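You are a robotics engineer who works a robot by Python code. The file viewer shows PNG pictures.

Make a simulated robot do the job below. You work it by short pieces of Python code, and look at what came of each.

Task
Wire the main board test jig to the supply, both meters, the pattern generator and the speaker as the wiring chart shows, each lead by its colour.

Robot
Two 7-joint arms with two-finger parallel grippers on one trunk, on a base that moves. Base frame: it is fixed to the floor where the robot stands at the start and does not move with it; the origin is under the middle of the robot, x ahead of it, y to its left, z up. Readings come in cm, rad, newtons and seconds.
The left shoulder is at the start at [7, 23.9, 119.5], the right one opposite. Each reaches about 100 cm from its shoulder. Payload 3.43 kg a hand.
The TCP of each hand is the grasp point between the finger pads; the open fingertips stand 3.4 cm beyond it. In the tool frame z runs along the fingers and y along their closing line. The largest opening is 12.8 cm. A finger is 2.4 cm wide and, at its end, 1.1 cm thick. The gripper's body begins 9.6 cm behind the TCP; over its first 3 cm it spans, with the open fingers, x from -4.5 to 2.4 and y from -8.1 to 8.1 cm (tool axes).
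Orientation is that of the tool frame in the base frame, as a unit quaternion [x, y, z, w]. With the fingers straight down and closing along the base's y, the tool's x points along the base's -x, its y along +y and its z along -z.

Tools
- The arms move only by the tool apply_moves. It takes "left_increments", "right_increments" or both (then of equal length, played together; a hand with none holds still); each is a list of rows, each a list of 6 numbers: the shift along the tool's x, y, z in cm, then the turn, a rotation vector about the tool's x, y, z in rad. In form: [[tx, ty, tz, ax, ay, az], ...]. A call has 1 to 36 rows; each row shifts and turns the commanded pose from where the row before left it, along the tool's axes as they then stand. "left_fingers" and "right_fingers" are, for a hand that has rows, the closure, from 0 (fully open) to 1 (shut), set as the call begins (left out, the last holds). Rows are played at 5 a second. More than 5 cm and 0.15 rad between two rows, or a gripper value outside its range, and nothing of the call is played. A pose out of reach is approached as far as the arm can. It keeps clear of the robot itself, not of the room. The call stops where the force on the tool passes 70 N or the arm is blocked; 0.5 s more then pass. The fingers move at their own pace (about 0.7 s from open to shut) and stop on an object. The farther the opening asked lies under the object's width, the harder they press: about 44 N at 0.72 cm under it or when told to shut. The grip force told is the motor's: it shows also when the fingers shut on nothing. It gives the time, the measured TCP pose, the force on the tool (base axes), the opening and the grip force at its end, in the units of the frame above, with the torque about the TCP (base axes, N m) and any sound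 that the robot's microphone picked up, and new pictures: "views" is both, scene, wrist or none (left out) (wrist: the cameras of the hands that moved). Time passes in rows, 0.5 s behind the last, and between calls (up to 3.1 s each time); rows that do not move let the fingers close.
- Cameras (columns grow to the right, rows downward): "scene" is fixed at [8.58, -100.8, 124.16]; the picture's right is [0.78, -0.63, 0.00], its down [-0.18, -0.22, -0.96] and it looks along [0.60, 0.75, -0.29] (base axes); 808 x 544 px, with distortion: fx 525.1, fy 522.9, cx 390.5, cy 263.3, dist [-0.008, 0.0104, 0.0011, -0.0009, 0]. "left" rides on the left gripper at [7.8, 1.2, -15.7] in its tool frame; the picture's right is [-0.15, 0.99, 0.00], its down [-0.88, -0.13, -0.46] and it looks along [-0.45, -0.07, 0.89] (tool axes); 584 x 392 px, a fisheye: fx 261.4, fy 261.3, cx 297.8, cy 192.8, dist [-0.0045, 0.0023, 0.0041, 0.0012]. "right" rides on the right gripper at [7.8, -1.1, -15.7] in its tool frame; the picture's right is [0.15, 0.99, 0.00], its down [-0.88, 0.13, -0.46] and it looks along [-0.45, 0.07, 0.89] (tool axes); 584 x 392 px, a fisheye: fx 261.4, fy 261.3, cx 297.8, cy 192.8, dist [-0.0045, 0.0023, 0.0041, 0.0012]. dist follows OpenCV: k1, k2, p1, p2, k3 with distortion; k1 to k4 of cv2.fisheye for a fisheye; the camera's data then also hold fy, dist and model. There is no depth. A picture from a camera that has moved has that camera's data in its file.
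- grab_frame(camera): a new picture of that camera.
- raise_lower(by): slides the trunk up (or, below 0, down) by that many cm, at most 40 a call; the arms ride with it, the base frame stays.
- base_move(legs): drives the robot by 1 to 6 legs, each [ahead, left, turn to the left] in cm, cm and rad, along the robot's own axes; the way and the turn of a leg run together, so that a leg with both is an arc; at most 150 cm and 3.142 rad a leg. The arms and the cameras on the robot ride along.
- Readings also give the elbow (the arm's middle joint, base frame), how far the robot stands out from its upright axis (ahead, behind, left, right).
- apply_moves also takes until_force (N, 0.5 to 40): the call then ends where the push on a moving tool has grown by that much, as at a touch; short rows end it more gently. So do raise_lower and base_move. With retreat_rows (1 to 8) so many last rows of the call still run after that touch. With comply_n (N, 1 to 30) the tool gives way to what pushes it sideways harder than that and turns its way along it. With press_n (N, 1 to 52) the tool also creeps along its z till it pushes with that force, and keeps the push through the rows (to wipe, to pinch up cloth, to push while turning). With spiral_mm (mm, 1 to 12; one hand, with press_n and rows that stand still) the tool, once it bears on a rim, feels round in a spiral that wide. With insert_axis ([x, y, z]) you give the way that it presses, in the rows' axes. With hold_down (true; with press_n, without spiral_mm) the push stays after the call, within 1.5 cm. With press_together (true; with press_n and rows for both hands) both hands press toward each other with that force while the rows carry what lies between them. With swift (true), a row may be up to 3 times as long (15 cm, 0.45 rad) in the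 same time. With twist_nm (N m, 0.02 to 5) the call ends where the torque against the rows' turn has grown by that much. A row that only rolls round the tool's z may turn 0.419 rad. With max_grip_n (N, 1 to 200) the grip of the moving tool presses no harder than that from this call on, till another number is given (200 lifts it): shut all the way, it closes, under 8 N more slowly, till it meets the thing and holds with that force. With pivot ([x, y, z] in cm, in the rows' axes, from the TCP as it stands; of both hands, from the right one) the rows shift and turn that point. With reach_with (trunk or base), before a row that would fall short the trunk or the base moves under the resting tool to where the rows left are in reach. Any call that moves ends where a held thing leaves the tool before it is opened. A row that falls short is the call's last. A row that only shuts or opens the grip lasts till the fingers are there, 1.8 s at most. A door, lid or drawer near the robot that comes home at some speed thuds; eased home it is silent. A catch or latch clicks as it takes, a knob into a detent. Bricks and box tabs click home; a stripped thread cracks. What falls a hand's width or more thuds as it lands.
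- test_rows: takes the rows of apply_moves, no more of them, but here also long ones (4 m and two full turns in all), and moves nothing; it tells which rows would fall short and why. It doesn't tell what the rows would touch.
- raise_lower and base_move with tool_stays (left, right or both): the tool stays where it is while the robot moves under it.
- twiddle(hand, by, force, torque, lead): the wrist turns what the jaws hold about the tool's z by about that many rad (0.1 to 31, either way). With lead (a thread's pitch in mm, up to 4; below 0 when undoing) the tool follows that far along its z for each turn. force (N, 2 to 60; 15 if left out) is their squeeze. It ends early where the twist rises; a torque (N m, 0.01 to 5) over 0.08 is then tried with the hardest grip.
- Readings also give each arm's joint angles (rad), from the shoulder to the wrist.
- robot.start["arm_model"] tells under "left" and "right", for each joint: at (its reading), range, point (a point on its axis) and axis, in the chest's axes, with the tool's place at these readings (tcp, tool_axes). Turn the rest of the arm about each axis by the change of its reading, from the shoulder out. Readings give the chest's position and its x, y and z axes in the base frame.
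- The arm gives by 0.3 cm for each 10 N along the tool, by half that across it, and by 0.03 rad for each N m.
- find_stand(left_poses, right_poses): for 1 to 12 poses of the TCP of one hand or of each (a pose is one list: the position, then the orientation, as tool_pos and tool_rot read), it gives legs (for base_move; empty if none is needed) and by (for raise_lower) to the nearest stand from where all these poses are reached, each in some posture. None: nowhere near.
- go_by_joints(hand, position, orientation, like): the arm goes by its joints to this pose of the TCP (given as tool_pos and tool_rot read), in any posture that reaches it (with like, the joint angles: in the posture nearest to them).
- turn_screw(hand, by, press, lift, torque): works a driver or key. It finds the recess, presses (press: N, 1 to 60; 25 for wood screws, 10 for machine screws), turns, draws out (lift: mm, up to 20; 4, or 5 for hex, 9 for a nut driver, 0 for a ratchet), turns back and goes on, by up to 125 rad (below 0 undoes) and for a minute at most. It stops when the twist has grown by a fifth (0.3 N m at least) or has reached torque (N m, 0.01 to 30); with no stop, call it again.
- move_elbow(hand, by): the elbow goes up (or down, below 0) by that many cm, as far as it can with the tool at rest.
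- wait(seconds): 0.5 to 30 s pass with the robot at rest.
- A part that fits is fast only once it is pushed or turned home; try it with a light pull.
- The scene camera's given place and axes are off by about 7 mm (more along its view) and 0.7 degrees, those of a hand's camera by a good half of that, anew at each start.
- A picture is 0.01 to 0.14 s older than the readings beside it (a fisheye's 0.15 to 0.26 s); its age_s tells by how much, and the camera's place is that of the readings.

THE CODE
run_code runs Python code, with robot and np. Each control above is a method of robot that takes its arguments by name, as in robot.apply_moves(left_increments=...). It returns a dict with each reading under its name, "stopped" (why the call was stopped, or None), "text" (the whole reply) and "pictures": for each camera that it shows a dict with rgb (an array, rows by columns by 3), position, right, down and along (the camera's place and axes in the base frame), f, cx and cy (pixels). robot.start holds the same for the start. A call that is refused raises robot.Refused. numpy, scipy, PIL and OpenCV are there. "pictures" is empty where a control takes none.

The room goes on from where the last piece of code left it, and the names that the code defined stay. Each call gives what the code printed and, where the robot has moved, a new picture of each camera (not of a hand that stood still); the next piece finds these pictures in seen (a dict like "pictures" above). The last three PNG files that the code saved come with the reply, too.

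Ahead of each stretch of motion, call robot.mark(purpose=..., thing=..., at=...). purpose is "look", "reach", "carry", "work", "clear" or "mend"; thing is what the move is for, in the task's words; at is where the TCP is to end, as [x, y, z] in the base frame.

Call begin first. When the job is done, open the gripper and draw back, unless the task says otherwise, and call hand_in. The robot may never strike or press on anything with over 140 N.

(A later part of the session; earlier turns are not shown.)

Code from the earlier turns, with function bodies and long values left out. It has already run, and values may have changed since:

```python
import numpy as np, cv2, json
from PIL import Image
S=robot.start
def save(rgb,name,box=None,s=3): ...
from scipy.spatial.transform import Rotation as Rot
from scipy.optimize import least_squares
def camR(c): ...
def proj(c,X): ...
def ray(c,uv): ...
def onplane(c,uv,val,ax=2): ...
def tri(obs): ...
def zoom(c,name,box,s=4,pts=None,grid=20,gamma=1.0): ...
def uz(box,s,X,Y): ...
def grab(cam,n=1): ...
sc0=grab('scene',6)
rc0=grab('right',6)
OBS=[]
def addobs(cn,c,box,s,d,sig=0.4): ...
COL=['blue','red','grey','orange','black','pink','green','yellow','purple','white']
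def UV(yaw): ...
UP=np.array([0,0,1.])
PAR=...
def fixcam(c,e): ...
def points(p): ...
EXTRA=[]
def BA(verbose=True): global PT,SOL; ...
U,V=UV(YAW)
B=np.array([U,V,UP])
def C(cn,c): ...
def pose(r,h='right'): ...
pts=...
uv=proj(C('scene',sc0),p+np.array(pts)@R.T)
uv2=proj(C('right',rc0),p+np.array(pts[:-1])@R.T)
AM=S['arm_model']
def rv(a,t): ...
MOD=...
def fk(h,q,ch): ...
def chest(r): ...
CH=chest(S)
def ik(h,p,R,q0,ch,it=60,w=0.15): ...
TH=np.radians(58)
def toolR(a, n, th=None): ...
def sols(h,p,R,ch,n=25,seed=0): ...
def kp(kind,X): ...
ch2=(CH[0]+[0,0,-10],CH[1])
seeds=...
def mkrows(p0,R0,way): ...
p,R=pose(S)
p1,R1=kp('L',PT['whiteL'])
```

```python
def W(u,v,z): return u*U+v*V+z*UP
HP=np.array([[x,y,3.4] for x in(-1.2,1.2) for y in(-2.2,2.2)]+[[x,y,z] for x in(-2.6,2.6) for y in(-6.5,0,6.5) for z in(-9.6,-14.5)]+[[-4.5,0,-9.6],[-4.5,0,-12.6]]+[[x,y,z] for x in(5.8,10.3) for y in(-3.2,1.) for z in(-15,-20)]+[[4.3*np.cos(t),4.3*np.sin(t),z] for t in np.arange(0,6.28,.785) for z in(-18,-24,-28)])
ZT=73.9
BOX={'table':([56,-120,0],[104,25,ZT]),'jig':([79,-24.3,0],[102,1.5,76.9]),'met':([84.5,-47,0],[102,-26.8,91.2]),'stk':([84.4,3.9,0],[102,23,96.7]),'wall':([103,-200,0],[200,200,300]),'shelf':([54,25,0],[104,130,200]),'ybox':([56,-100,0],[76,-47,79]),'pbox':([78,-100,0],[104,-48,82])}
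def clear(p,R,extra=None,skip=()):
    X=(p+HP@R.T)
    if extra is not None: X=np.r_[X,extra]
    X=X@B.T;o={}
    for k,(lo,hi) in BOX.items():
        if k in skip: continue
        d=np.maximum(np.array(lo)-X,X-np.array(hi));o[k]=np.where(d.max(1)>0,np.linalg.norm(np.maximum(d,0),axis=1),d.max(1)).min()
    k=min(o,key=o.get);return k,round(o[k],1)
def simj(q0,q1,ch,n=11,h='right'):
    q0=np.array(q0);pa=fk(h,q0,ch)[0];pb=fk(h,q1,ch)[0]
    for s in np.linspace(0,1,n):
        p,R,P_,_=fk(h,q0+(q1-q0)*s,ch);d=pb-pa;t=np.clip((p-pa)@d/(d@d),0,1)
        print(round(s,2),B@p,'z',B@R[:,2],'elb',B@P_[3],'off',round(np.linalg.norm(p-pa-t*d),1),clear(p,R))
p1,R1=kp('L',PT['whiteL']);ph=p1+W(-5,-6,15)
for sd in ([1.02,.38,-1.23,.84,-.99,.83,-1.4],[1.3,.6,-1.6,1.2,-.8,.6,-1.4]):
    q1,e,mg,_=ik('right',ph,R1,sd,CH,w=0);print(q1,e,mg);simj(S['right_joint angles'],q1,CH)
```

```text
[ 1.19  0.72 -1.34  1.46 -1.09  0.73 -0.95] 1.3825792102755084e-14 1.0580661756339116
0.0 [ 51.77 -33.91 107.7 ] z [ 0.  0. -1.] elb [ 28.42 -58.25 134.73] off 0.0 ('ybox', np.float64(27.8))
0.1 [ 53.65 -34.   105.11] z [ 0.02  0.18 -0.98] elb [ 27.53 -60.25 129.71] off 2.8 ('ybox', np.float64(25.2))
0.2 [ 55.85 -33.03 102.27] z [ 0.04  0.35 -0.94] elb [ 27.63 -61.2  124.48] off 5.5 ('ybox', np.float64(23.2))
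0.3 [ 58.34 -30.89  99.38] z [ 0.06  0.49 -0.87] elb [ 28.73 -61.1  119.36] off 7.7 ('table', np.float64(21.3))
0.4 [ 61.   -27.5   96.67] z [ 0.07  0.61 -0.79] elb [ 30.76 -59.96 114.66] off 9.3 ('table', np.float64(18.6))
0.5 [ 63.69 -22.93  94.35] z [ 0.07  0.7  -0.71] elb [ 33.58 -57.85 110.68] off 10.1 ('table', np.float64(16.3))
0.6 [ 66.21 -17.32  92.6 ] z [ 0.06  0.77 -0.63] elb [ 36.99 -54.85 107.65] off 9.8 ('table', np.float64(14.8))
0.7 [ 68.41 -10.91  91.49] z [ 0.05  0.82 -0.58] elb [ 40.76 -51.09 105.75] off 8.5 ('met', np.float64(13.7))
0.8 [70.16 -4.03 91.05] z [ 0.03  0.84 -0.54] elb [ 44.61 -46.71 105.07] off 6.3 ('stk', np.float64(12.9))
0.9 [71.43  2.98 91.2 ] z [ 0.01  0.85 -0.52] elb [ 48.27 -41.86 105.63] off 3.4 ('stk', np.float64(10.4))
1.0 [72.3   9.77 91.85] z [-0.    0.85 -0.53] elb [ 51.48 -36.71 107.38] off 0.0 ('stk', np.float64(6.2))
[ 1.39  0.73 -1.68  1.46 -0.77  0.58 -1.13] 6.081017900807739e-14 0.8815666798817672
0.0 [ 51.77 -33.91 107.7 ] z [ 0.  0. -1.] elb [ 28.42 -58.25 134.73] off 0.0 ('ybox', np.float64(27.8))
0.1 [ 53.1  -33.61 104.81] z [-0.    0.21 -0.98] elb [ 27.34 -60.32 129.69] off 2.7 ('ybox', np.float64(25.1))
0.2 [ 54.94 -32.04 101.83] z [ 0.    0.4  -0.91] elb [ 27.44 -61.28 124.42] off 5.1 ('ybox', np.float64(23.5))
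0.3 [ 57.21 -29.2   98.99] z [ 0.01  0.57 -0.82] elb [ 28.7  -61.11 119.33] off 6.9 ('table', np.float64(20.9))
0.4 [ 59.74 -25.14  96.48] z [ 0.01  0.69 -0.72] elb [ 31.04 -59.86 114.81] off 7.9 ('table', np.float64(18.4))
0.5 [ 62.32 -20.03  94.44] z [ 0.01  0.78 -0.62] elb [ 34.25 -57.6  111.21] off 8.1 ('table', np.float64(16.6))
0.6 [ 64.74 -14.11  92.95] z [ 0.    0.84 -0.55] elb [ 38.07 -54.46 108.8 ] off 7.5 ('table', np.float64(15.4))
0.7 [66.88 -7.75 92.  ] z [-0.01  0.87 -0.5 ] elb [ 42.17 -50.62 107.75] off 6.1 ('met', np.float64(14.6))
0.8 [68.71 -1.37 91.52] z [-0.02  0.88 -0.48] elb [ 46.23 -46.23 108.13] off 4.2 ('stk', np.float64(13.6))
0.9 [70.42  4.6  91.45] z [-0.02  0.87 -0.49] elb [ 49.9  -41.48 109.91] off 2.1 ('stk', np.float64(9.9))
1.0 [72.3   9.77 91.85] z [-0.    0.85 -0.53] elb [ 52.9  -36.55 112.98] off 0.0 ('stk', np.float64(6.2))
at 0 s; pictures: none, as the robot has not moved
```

```python
LOG=[]
def L_(x): return [float(v) for v in x]
def upd(r,quiet=False):
    global cur
    cur=r;LOG.append({k:v for k,v in r.items() if k!='pictures'})
    p,R=pose(r)
    if not quiet: print('t',r['time_s'],'stop',r['stopped'],'| tcp',B@p,'F',B@np.array(r['right_force']),'T',B@np.array(r['right_torque']),'gap',r['right_finger_gap'],r['right_gripper_force'],'q',np.array(r['right_joint angles']),'chest z',r['chest position'][2],{k:v for k,v in r.items() if k not in S})
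    return r
def gj(p,R,like):
    return upd(robot.go_by_joints(hand='right',position=L_(p),orientation=L_(Rot.from_matrix(R).as_quat()),like=L_(like)))
q1,e,mg,_=ik('right',ph,R1,[1.3,.6,-1.6,1.2,-.8,.6,-1.4],CH,w=0)
robot.mark(purpose='reach',thing='white lead, left plug',at=L_(p1))
r=gj(ph,R1,q1);print(r['text'])
rc1=grab('right',3)
zoom(rc1,'a.png',(0,0,584,392),2.8)
```

```text
t 5.5 stop None | tcp [72.23  9.77 91.83] F [0.3 0.4 0.4] T [0.   0.02 0.01] gap 12.8 0.1 q [ 1.41  0.74 -1.71  1.48 -0.76  0.56 -1.13] chest z 119.51 {}
time_s: 5.5
left_tool_pos: [52.24, 1.94, 103.88]
left_tool_rot: [-0.001, 1.0, 0.001, -0.001]
left_force: [0.2, 0.8, 0.0]
left_torque: [0.02, -0.03, 0.01]
left_finger_gap: 12.81
left_gripper_force: 0.1
left_joint angles: [1.588, 0.335, -1.365, 1.899, -1.487, 1.766, -1.569]
left_elbow: [48.52, 35.15, 121.08]
right_tool_pos: [72.05, -11.05, 91.83]
right_tool_rot: [0.701, 0.523, 0.388, -0.291]
right_force: [0.4, 0.3, 0.4]
right_torque: [0.01, 0.02, 0.01]
right_finger_gap: 12.8
right_gripper_force: 0.1
right_joint angles: [1.407, 0.738, -1.709, 1.482, -0.761, 0.559, -1.126]
right_elbow: [40.05, -50.19, 113.58]
trunk travel left (down, up): [-67.5, 26.5]
robot x, y, heading: [-0.11, 0.05, -0.003]
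stands out: [80.3, 29.9, 41.7, 58.3]
chest position: [0.54, -0.08, 119.51]
chest axes: [[1.0, 0.0, -0.0046], [0.0, 1.0, 0.0009], [0.0046, -0.0009, 1.0]]
at 5 s; pictures: scene, right, a.png
```

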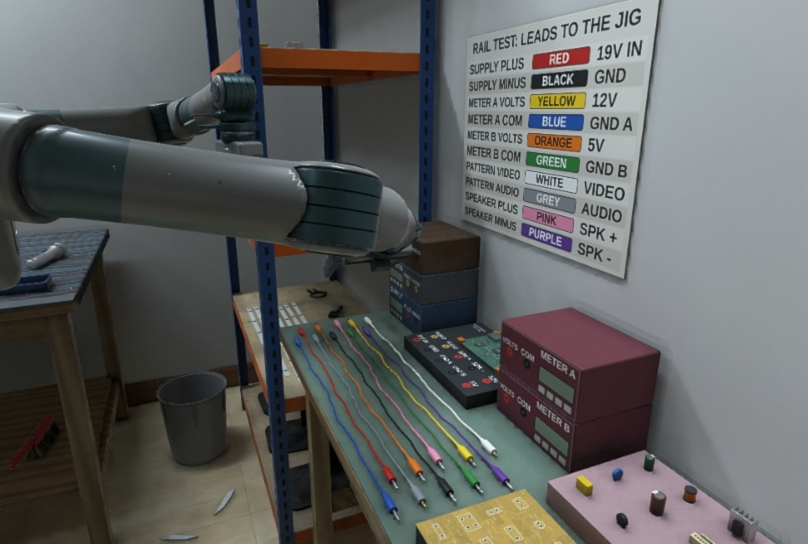

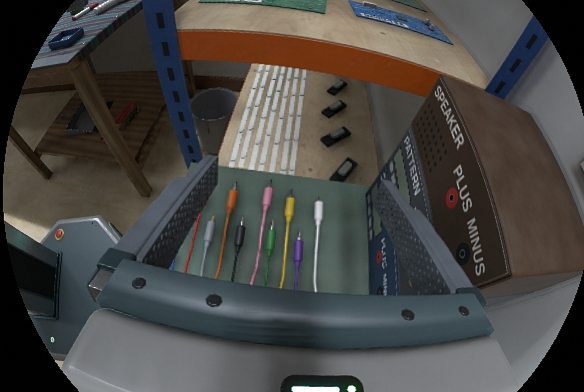

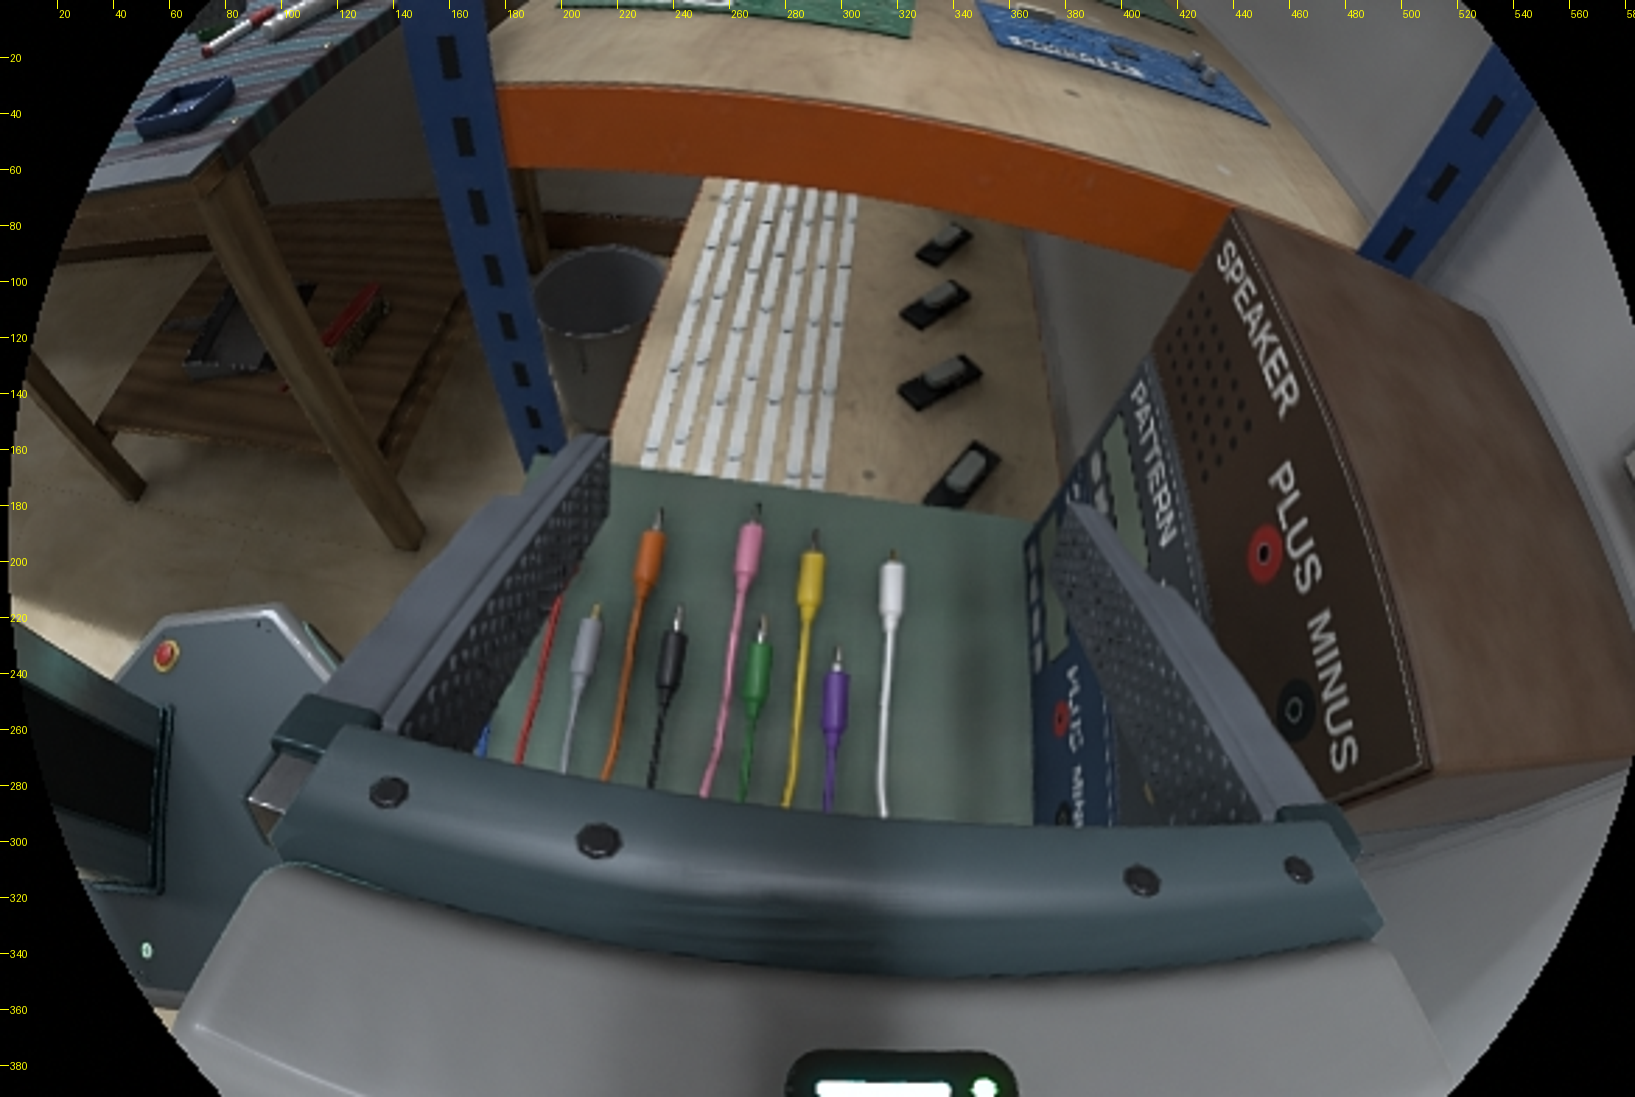

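```python
names=[c+'L' for c in COL]+['KP','KM','SP','SM','PV']
uv=proj(C('right',rc1),[PT[k] for k in names])
zoom(rc1,'a.png',(190,145,335,285),10,pts=uv,grid=10)
zoom(rc1,'b.png',(360,165,490,300),10,pts=uv,grid=10,gamma=.7)
```

```text
at 5 s; pictures: a.png, b.png
```

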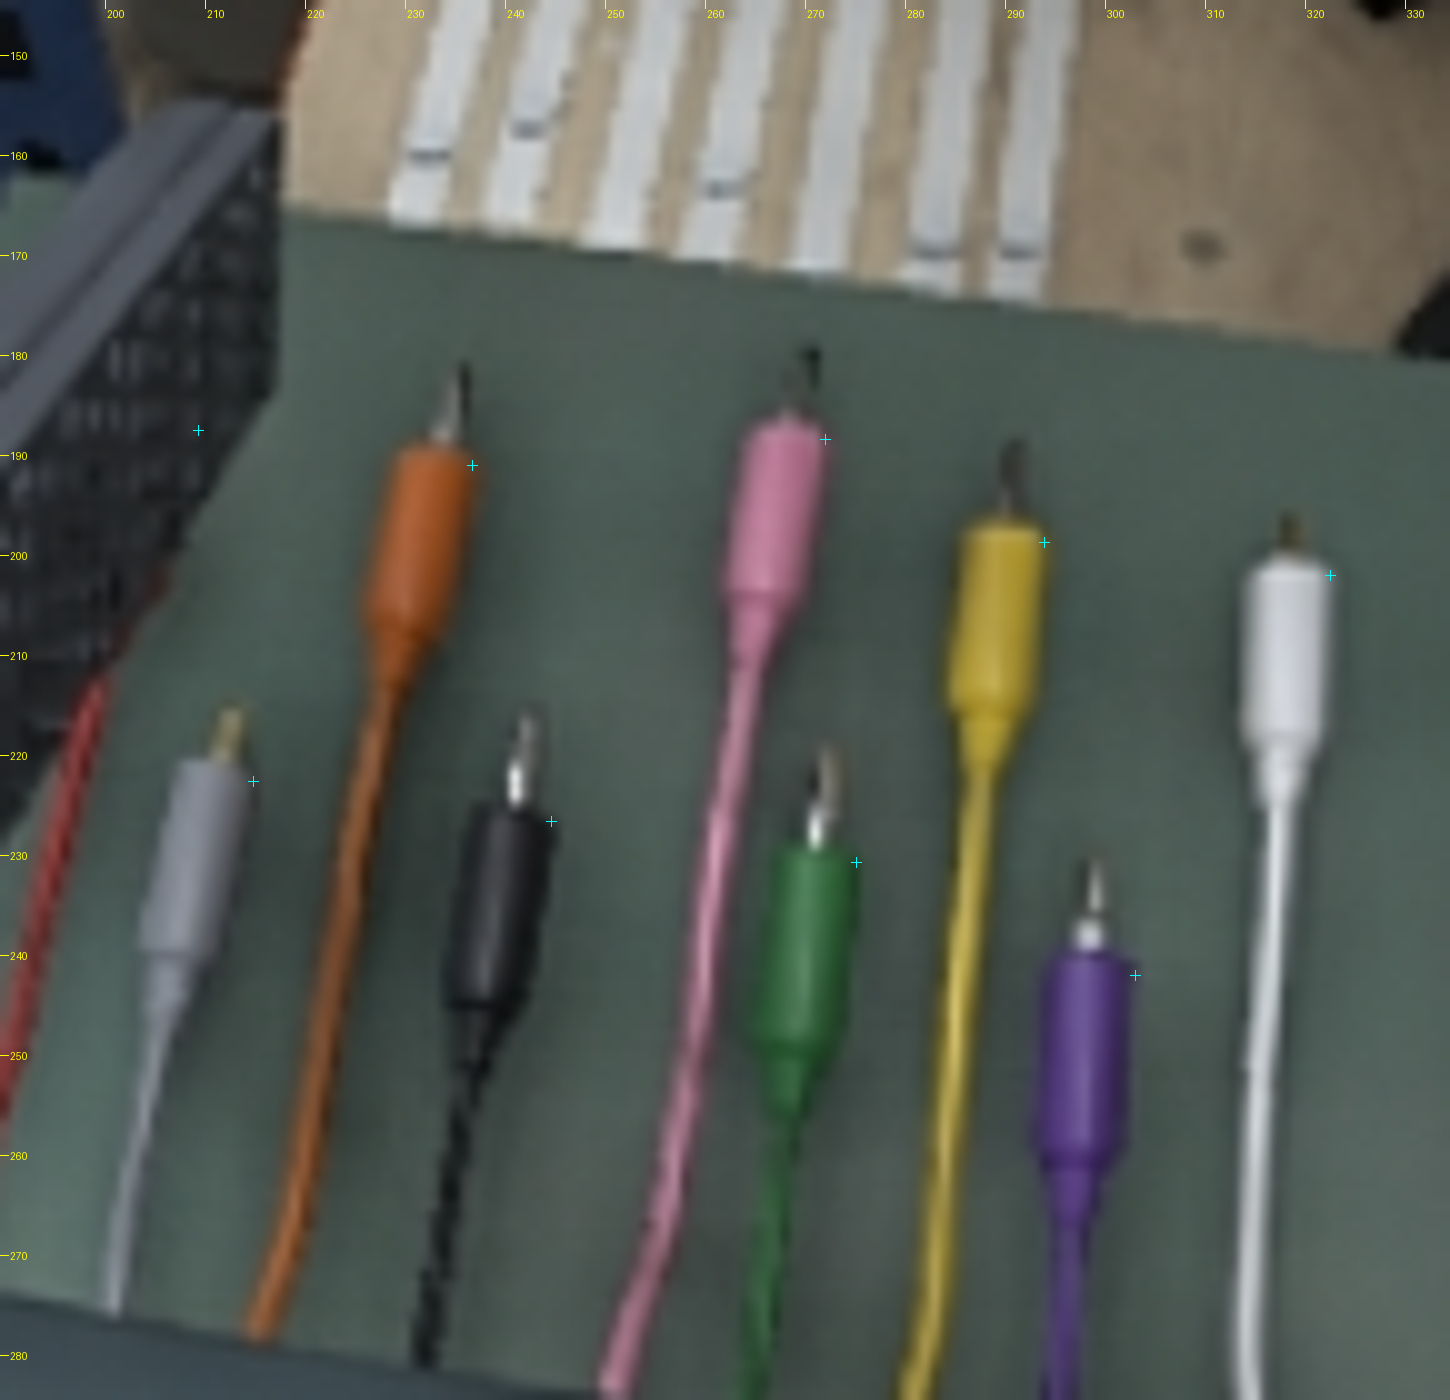

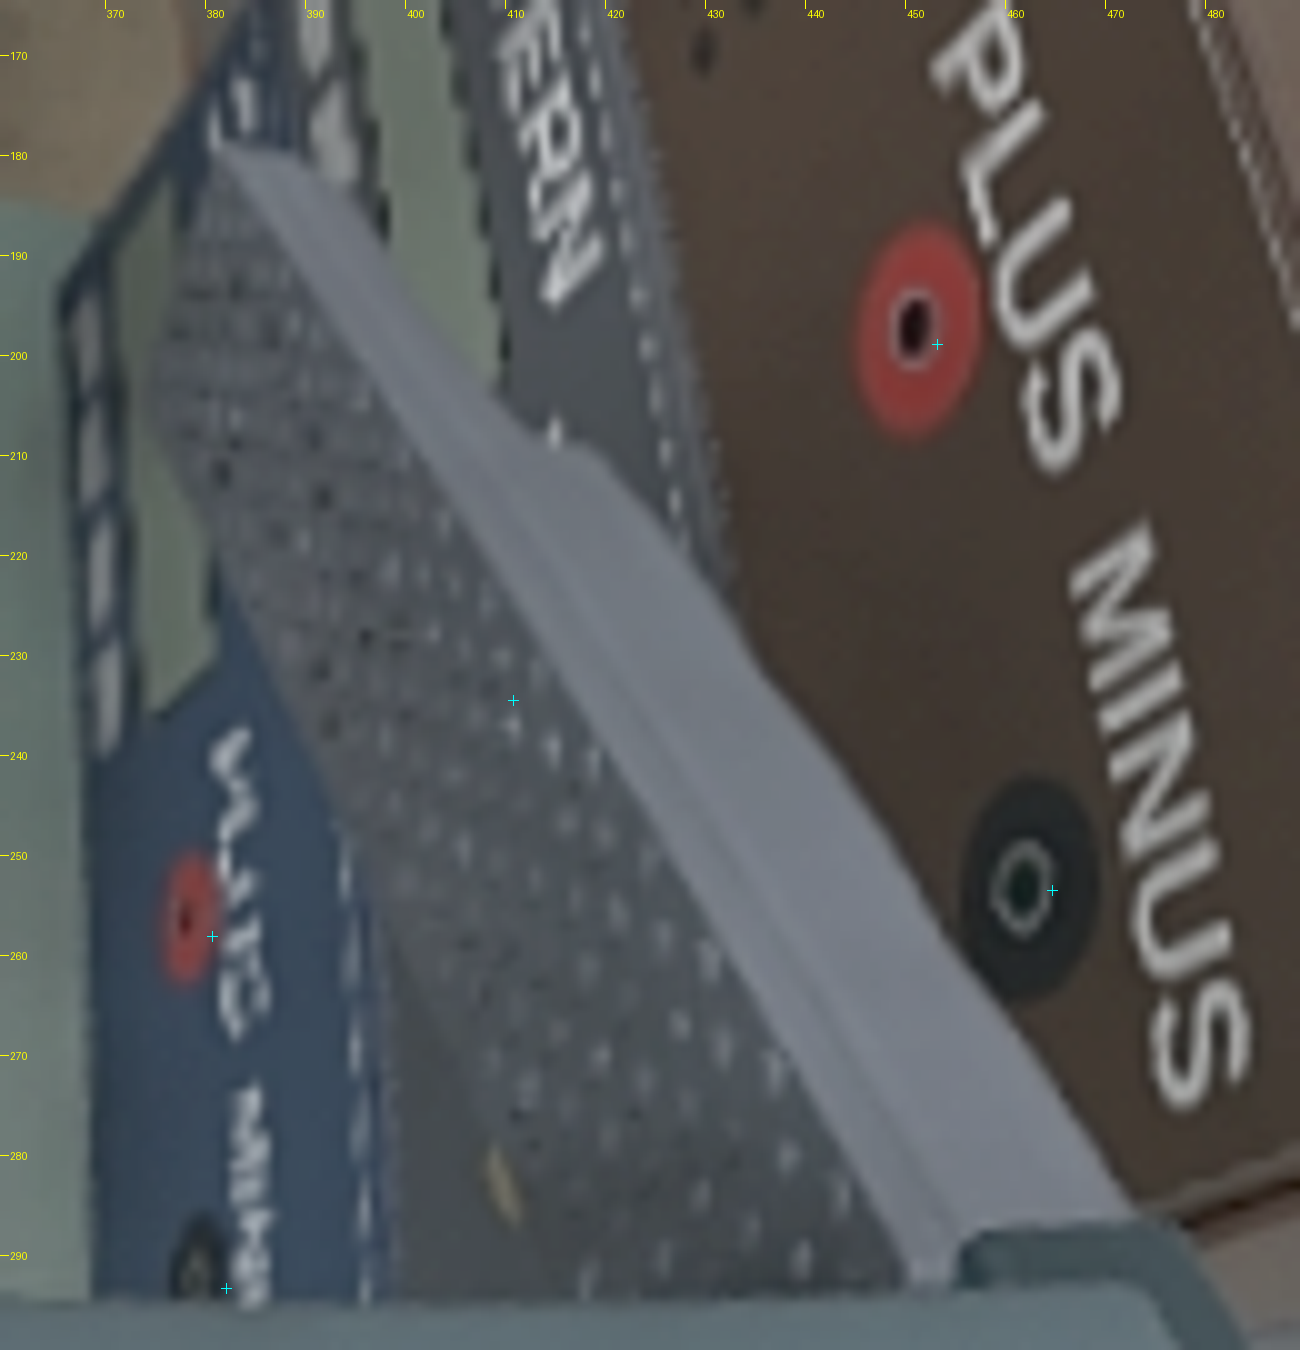

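```python
addobs('right',rc1,(190,145),10,{'orangeL':(434,462),'pinkL':(786,438),'yellowL':(1003,538),'whiteL':(1287,576),'greyL':(216,773),'blackL':(513,818),'greenL':(814,857),'purpleL':(1088,960)},0.5)
addobs('right',rc1,(360,165),10,{'KP':(915,330),'KM':(1025,888),'SP':(187,920),'SM':(198,1280)},0.35)
PAR['fing']=([3.4,1.2,6.4],[.15,.05,.05])
TIPS=[(uz((190,145),10,277,112),1,-1),(uz((190,145),10,277,392),-1,-1),(uz((360,165),10,215,150),1,1),(uz((360,165),10,148,410),-1,1)]
_pc,_Rc=pose(cur);_c1={a:b for a,b in rc1.items() if a!='rgb'}
def tipres(p,X):
    c=fixcam(_c1,p['right']);f=p['fing']
    return np.concatenate([(proj(c,_pc+_Rc@np.array([sx*f[1],sy*f[2],f[0]]))[0]-uv)/.7 for uv,sx,sy in TIPS])
BA();print(tipres(SOL,PT)*.7)
EXTRA.append(tipres);BA();print(SOL['fing'],tipres(SOL,PT)*.7)
for k in ['whiteL','purpleL','whiteR','SP','PV','KM','VID','BV']: print(k,B@PT[k])
print(_Rc.T@(rc1['position']-_pc))
```

```text
scene [ 0.343 -0.727  0.998 -0.    -0.005  0.006] [0.283 0.298 0.342 0.002 0.003 0.003]
right [-0.039 -0.428  0.131  0.004  0.005 -0.001] [0.183 0.161 0.278 0.003 0.003 0.003]
left [ 0.061 -0.008 -0.024  0.001 -0.003  0.   ] [0.202 0.2   0.277 0.004 0.003 0.003]
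jig [ 77.321 -23.813  77.238  -0.285   5.182   4.186] [0.165 0.135 0.289 0.004 0.02  0.033]
met [ 72.522 -51.785  78.051  -0.28    4.579   8.494] [0.194 0.121 0.294 0.01  0.049 0.063]
stk [ 83.819 -13.177  77.993  -0.283   4.553   7.541] [0.176 0.164 0.297 0.008 0.05  0.068]
off [ 0.012  0.024  0.     0.031  0.031  0.155 -0.038 -0.094 -0.064] [0.051 0.051 0.1   0.075 0.081 0.073 0.066 0.059 0.102]
pz [74.926] [0.292]
rms 0.17374459033240264 []
[-0.96 -1.97 -1.64 -2.13 -4.4  -3.28 -5.41 -3.37]
scene [ 0.652 -0.445  0.941  0.001 -0.009  0.004] [0.245 0.261 0.292 0.002 0.002 0.003]
right [-0.427 -0.561  0.212  0.003  0.012 -0.004] [0.076 0.102 0.175 0.002 0.003 0.002]
left [ 0.204 -0.142 -0.15   0.002 -0.002 -0.001] [0.197 0.2   0.216 0.004 0.003 0.003]
jig [ 77.272 -23.686  77.086  -0.282   5.201   4.187] [0.121 0.117 0.229 0.003 0.019 0.033]
met [ 72.516 -51.758  77.906  -0.278   4.593   8.498] [0.158 0.099 0.234 0.01  0.048 0.063]
stk [ 83.788 -12.951  77.83   -0.283   4.607   7.543] [0.13  0.139 0.238 0.008 0.047 0.068]
off [ 0.011  0.01   0.     0.026  0.035  0.159 -0.026 -0.049 -0.065] [0.051 0.051 0.1   0.074 0.082 0.073 0.062 0.05  0.102]
pz [74.77] [0.229]
rms 0.1658760318721199 []
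[3.17 1.19 6.45] [ 0.41  0.05 -0.45  0.07  0.17 -0.1  -1.22 -0.34]
whiteL [76.64 19.75 74.77]
purpleL [74.23 13.48 74.77]
whiteR [ 76.94 -37.02  74.77]
SP [84.03 11.26 77.83]
PV [84.05 11.3  85.53]
KM [84.04  6.6  92.85]
VID [85.02 -6.06 77.09]
BV [ 84.19 -29.15  77.91]
[  7.85  -1.01 -15.63]
at 5 s; pictures: none, as the robot has not moved
```

```python
from scipy.spatial.transform import Slerp
from scipy.interpolate import PchipInterpolator
def path(way,vmax=3.2,wmax=.13,rnd=3.,nmin=2,ease=True):
    # way: list of (p,R); rounded corners, eased ends; returns poses per row
    Ps=[];Qs=[]
    for (pa,Ra),(pb,Rb) in zip(way[:-1],way[1:]):
        rvv=Rot.from_matrix(Ra.T@Rb).as_rotvec();n=max(1,int(max(np.linalg.norm(pb-pa),np.linalg.norm(rvv)*vmax/wmax)/.1))
        for s in np.arange(n)/n: Ps.append(pa+(pb-pa)*s);Qs.append(Rot.from_matrix(Ra@Rot.from_rotvec(rvv*s).as_matrix()).as_quat())
    Ps.append(way[-1][0]);Qs.append(Rot.from_matrix(way[-1][1]).as_quat());Ps=np.array(Ps);Qs=np.array(Qs)
    for i in range(1,len(Qs)):
        if Qs[i]@Qs[i-1]<0: Qs[i]*=-1
    A=np.c_[Ps,Qs];N=len(A);A2=A.copy();k=int(rnd/.1)
    for i in range(N):
        m=min(k,i,N-1-i);A2[i]=A[i-m:i+m+1].mean(0)
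    Rs=Rot.from_quat(A2[:,3:]);ds=np.maximum(np.linalg.norm(np.diff(A2[:,:3],axis=0),axis=1)/vmax,(Rs[:-1].inv()*Rs[1:]).magnitude()/wmax)+1e-9
    s=np.r_[0,np.cumsum(ds)];n=max(nmin,int(np.ceil(s[-1]+(2 if ease else 0))))
    w=np.ones(n)
    if ease and n>=4: w[[0,-1]]=.33;w[[1,-2]]=.67
    t=np.cumsum(w)/w.sum()*s[-1];t[-1]=s[-1]
    sl=Slerp(s,Rs);return [(np.array([np.interp(x,s,A2[:,j]) for j in range(3)]),sl(x).as_matrix()) for x in t]
def closure(gap): return float(np.clip(1-gap/12.8,0,1))
CMD=(ph.copy(),R1.copy())
def camtcp(c):
    # TCP and tool axes as the hand camera's data give them
    Rm=RM;R=camR(c).T@Rm;return c['position']-R@np.array([7.8,-1.1,-15.7]),R
RM=camR(rc1)@_Rc
def go(way,gap=None,test=True,frm=None,vmax=3.2,wmax=.13,rnd=3.,ease=True,still=0,minclear=0.3,**kw):
    global CMD
    st=frm or CMD
    ps=path([st]+list(way),vmax,wmax,rnd,ease=ease);ps+=[ps[-1]]*still
    cl=min((clear(p,R,skip=('table',)) for p,R in ps),key=lambda x:x[1])
    rows=mkrows(*st,ps)
    if cl[1]<minclear: raise Exception('clearance %s'%(cl,))
    if test:
        t=robot.test_rows(right_increments=rows[:36] if len(rows)<=36 else mkrows(*st,ps[1::2]))
        if 'would fall short' in t['text'] : raise Exception(t['text'])
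    for i in range(0,len(rows),36):
        a=dict(right_increments=rows[i:i+36],**kw)
        if gap is not None: a['right_fingers']=closure(gap)
        r=upd(robot.apply_moves(**a))
        if r['stopped']: break
    p,R=pose(r)
    print('   rows',len(rows),'clear',cl,'err',B@(p-ps[-1][0]),'rot err',np.round(B@Rot.from_matrix(R@ps[-1][1].T).as_rotvec(),3).tolist())
    CMD=(p,R) if r['stopped'] else ps[-1]
    return r
def graspose(F,a,d=1.85,h=.5,th=None):
    R=toolR(a,UP,th);return F-a*d-h*UP+R@np.array([1.2,0,-3.4]),R
a=PT['whiteL']-PT['whiteR'];a/=np.linalg.norm(a);print(B@a)
c=C('right',rc1);print(B@onplane(c,uz((190,145),10,1281,745),SOL['pz'][0]))
pg,Rg=graspose(PT['whiteL'],a)
r=go([(pg+W(-1.5,-1.5,7),Rg),(pg+W(0,0,2.5),Rg)],gap=2.2,until_force=6)
print(r['text'][:300])
rc2=grab('right',3);print(B@camtcp(rc2)[0])
uv=proj(C('right',rc2),[PT[k] for k in names])
zoom(rc2,'a.png',(200,100,480,300),5.5,pts=uv,grid=10,gamma=.8)
```

```text
[-0.01  1.    0.  ]
[76.63 17.02 74.77]
t 11.9 stop None | tcp [76.72 15.72 79.7 ] F [-0.03  0.82 -0.1 ] T [-0.01  0.01  0.  ] gap 2.2 0.0 q [ 1.17  0.47 -1.55  1.01 -0.71  0.68 -1.4 ] chest z 119.51 {"right joints allow a turn about the tool's z of": [5.061, -1.745]}
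   rows 7 clear ('stk', np.float64(1.2)) err [0.05 0.06 0.11] rot err [-0.001, 0.001, -0.002]
time_s: 11.9
left_tool_pos: [52.24, 1.97, 103.88]
left_tool_rot: [-0.001, 1.0, 0.001, -0.001]
left_force: [0.5, -0.2, 0.4]
left_torque: [-0.01, 0.0, -0.01]
left_finger_gap: 12.81
left_gripper_force: 0.0
left_joint angles: [1.59, 0.335, -1.365, 1.901, -1.487, 1.766, -1.567]
left_elbow: [48.52, 35.15,
[76.57 15.74 79.61]
at 12 s; pictures: scene, right, a.png
```

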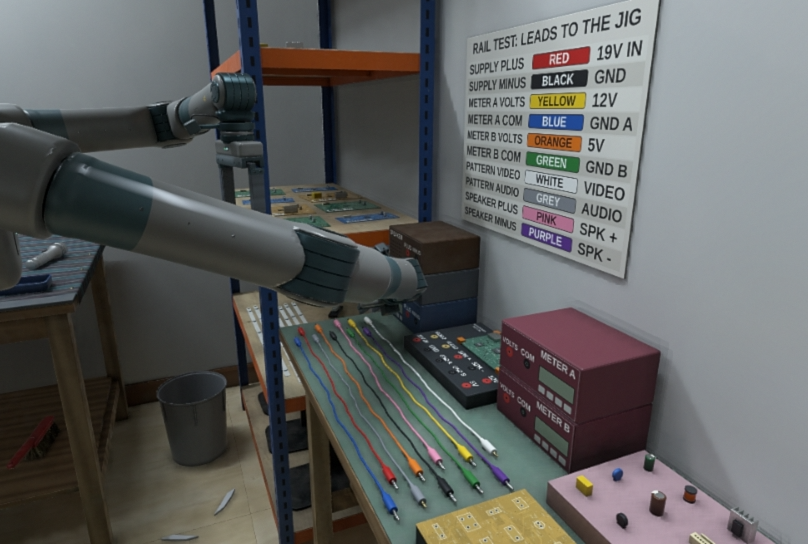

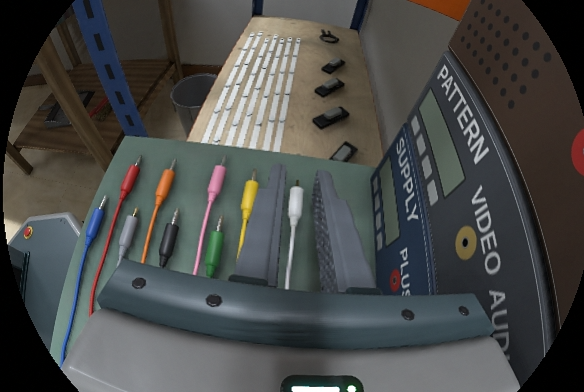

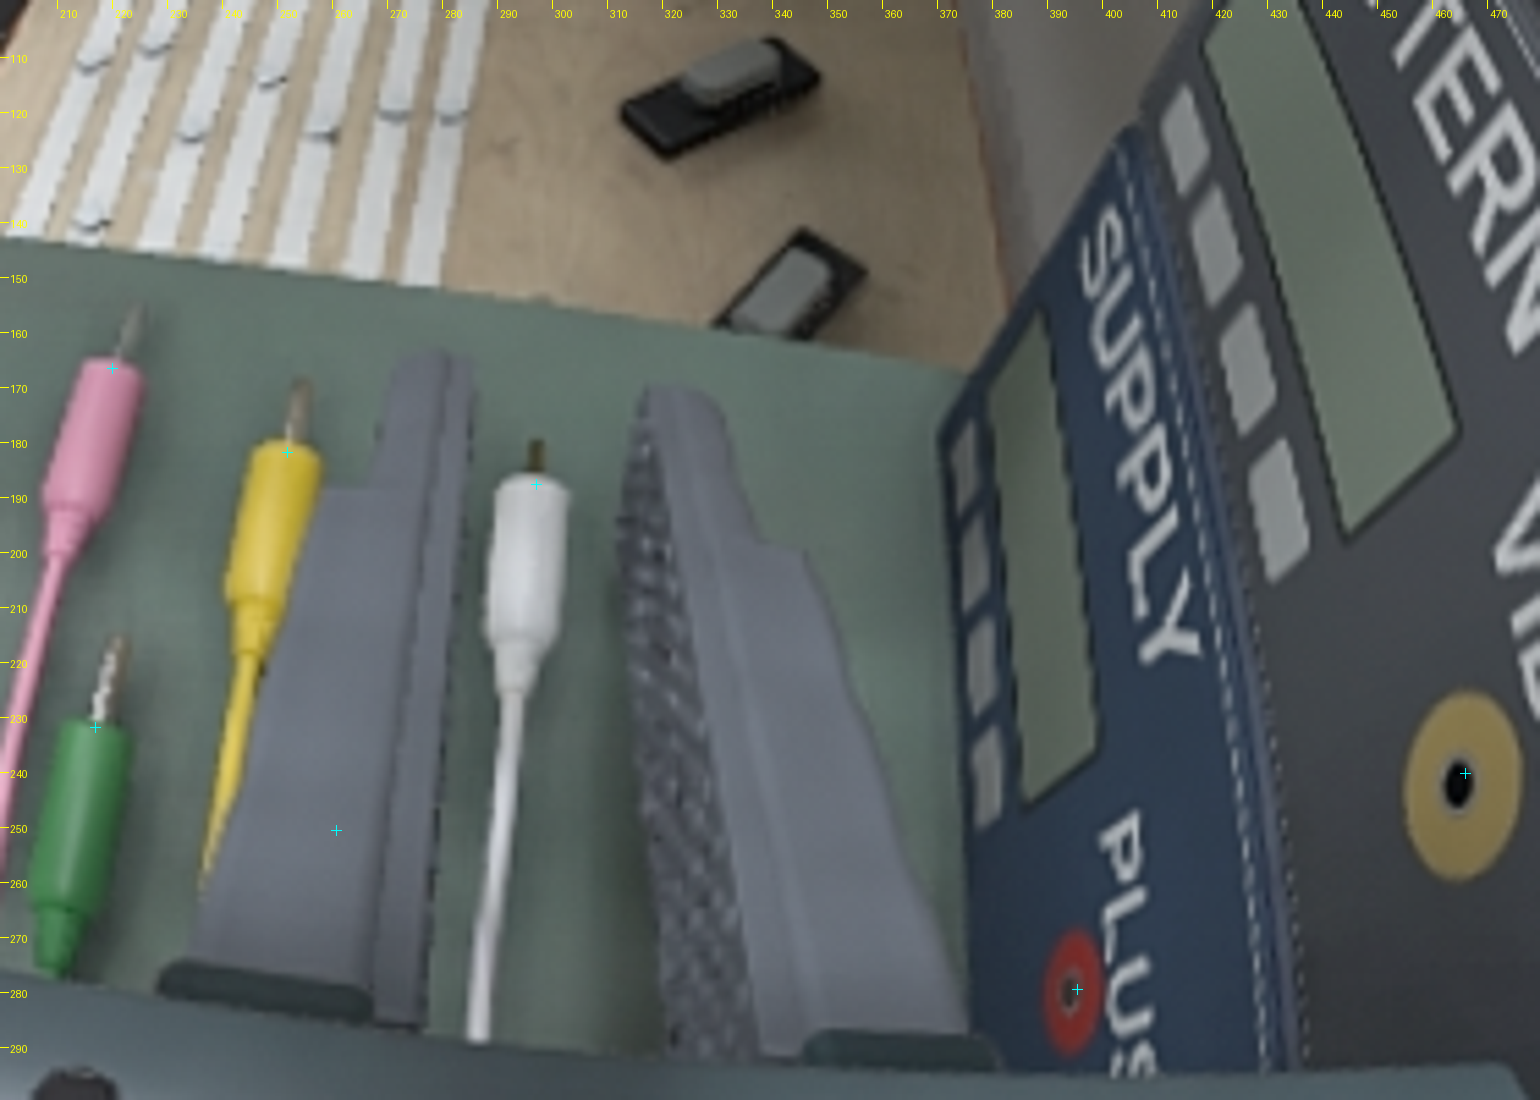

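```python
addobs('right',rc2,(200,100),5.5,{'pinkL':(111,372),'yellowL':(288,455),'whiteL':(534,489),'greenL':(98,728),'PV':(1461,785),'SP':(1072,993)},0.5)
def BA(verbose=True):
    global SOL,PT,VIEWS,SD
    VIEWS={}
    for cn,c,k,uv,s in OBS:
        key='v_'+cn+'_%.2f_%.2f_%.2f'%tuple(c['position']);VIEWS.setdefault(key,[cn,c,[],[],[]]);v=VIEWS[key];v[2].append(k);v[3].append(uv);v[4].append(s)
        if cn!='scene' and key not in PAR: PAR[key]=(np.zeros(6),[.06]*3+[.0012]*3)
    keys=list(PAR);n=[len(PAR[k][0]) for k in keys];x0=np.concatenate([PAR[k][0] for k in keys]).astype(float);sg=np.concatenate([PAR[k][1] for k in keys]);cs=np.r_[0,np.cumsum(n)]
    def un(x): return {k:x[cs[i]:cs[i+1]] for i,k in enumerate(keys)}
    def vres(p,X): return [(proj(fixcam(c,p[cn]+p.get(key,0)),[X[k] for k in ks])-np.array(uv)) for key,(cn,c,ks,uv,s) in VIEWS.items()]
    def res(x):
        p=un(x);X=points(p);r=[(x-x0)/sg]
        for e,v in zip(vres(p,X),VIEWS.values()): r.append((e/np.array(v[4])[:,None]).ravel())
        r.append([(p['stk'][3]-p['jig'][3])/.03,(p['stk'][4]-p['met'][4])/.2,(p['met'][3]-p['jig'][3])/.03])
        for f in EXTRA: r.append(np.atleast_1d(f(p,X)))
        return np.concatenate(r)
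    xs=np.concatenate([SOL[k] if k in SOL else PAR[k][0] for k in keys]).astype(float)
    s=least_squares(res,xs,loss='soft_l1',f_scale=2.,x_scale=np.minimum(sg,1),max_nfev=25);SOL=un(s.x);PT=points(SOL)
    SD=un(np.sqrt(np.diag(np.linalg.inv(s.jac.T@s.jac))))
    if verbose:
        for k in ['scene','right','jig','met','stk','off','pz','fing']: print(k,np.array2string(SOL[k],precision=3),np.array2string(SD[k],precision=3))
        for e,(key,v) in zip(vres(SOL,PT),VIEWS.items()):
            bad=[(k,e[i].round(1)) for i,k in enumerate(v[2]) if abs(e[i]).max()>2.5*v[4][i]]
            if bad: print(key,bad)
# fingertips against the nominal mount
_Rc=camR(_c1).T@RM;_pc=_c1['position']-_Rc@np.array([7.8,-1.1,-15.7])
BA()
print(B@PT['whiteL'],B@PT['PV'])
pg,Rg=graspose(PT['whiteL'],a)
print(B@pg,B@CMD[0])
r=go([(pg+UP*.6,Rg),(pg-UP*.6,Rg)],vmax=.25,rnd=0.1,ease=False,until_force=2.5)
p,R=pose(r);print('corner',B@(p+R@np.array([-1.2,0,3.4])))
```

```text
scene [ 0.561 -0.489  0.83   0.001 -0.008  0.005] [0.248 0.259 0.289 0.002 0.002 0.003]
right [-0.27  -0.646  0.267  0.001  0.009 -0.004] [0.077 0.099 0.173 0.002 0.003 0.002]
jig [ 77.354 -23.661  77.     -0.283   5.205   4.198] [0.114 0.122 0.194 0.003 0.017 0.033]
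met [ 72.587 -51.757  77.815  -0.279   4.599   8.516] [0.154 0.117 0.199 0.01  0.048 0.061]
stk [ 83.872 -12.93   77.746  -0.281   4.598   7.565] [0.117 0.132 0.204 0.008 0.04  0.066]
off [ 0.011  0.015 -0.     0.012 -0.009  0.177 -0.003 -0.04  -0.07 ] [0.051 0.051 0.1   0.057 0.043 0.07  0.062 0.05  0.103]
pz [74.678] [0.194]
fing [3.144 1.189 6.443] [0.152 0.028 0.05 ]
[76.71 19.79 74.68] [84.12 11.3  85.49]
[76.73 15.7  77.  ] [76.67 15.65 79.59]
t 15.1 stop stopped in row 13 (right hand): the force on the tool changed by as much as was asked; the commanded pose now lies on the row's line, as far along as the tool got | tcp [76.89 15.77 76.79] F [0.15 0.56 1.1 ] T [ 0.06  0.02 -0.01] gap 2.2 0.0 q [ 1.12  0.43 -1.51  0.92 -0.7   0.71 -1.48] chest z 119.64 {"right joints allow a turn about the tool's z of": [5.061, -1.571], 'stopped in row 13 (right hand)': "the force on the tool changed by as much as was asked; the commanded pose now lies on the row's line, as far along as the tool got"}
   rows 13 clear ('stk', np.float64(1.1)) err [0.16 0.07 0.39] rot err [-0.001, -0.001, -0.005]
corner [76.89 18.01 73.97]
at 15 s; pictures: scene, right
```

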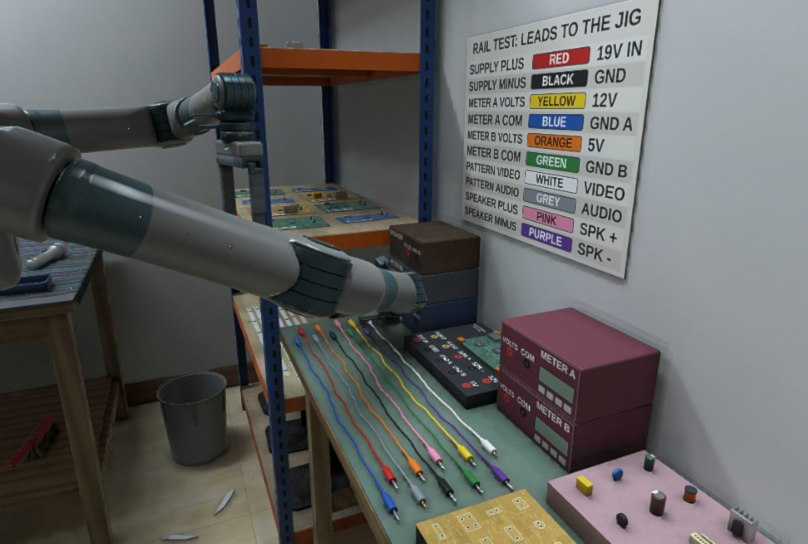

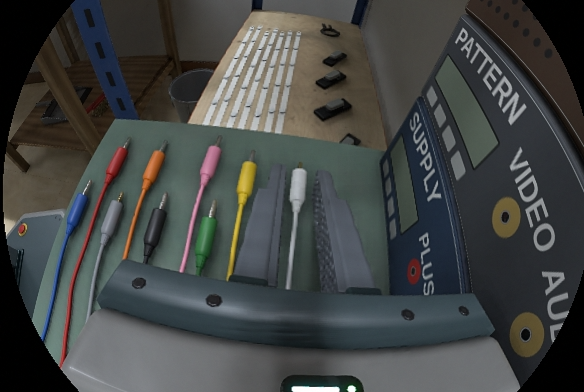

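```python
rc3=grab('right',3);print(B@camtcp(rc3)[0])
# the commanded pose lies on the row's line
CMD=(pg+UP*(np.mean([pose(cur)[0][2],camtcp(rc3)[0][2]])-pg[2]),Rg)
print(B@CMD[0])
r=go([(CMD[0]+UP*.06,Rg)],gap=0,ease=False,still=4,test=False)
rc4=grab('right',3);print(B@camtcp(rc4)[0])
def side(ims,name):
    ims=[Image.open(i) for i in ims];o=Image.new('RGB',(sum(i.width for i in ims),max(i.height for i in ims)));x=0
    for i in ims: o.paste(i,(x,0));x+=i.width
    o.save(name)
zoom(rc3,'/tmp/1.png',(260,140,350,240),9,grid=10,pts=proj(C('right',rc3),PT['whiteL']));zoom(rc4,'/tmp/2.png',(260,140,350,240),9,grid=10,pts=proj(C('right',rc4),PT['whiteL']));side(['/tmp/1.png','/tmp/2.png'],'a.png')
zoom(rc3,'b.png',(390,180,560,370),7,grid=10,pts=proj(C('right',rc3),[PT[k] for k in('PV','PA','SP')]))
```

```text
[76.96 15.76 76.8 ]
[76.73 15.7  76.8 ]
t 16.6 stop None | tcp [76.84 15.77 76.93] F [-0.73 -0.01 -0.2 ] T [0.02 0.03 0.01] gap 1.03 44.4 q [ 1.12  0.43 -1.52  0.92 -0.7   0.7  -1.47] chest z 119.64 {'left_mean force': [0.05, -0.01, 0.24], 'right_mean force': [0.07, -0.16, -0.15], "right joints allow a turn about the tool's z of": [5.061, -1.571]}
   rows 6 clear ('stk', np.float64(1.1)) err [0.11 0.08 0.07] rot err [0.002, 0.001, -0.007]
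[76.78 15.8  76.82]
at 17 s; pictures: scene, right, 2.png, a.png, b.png
```

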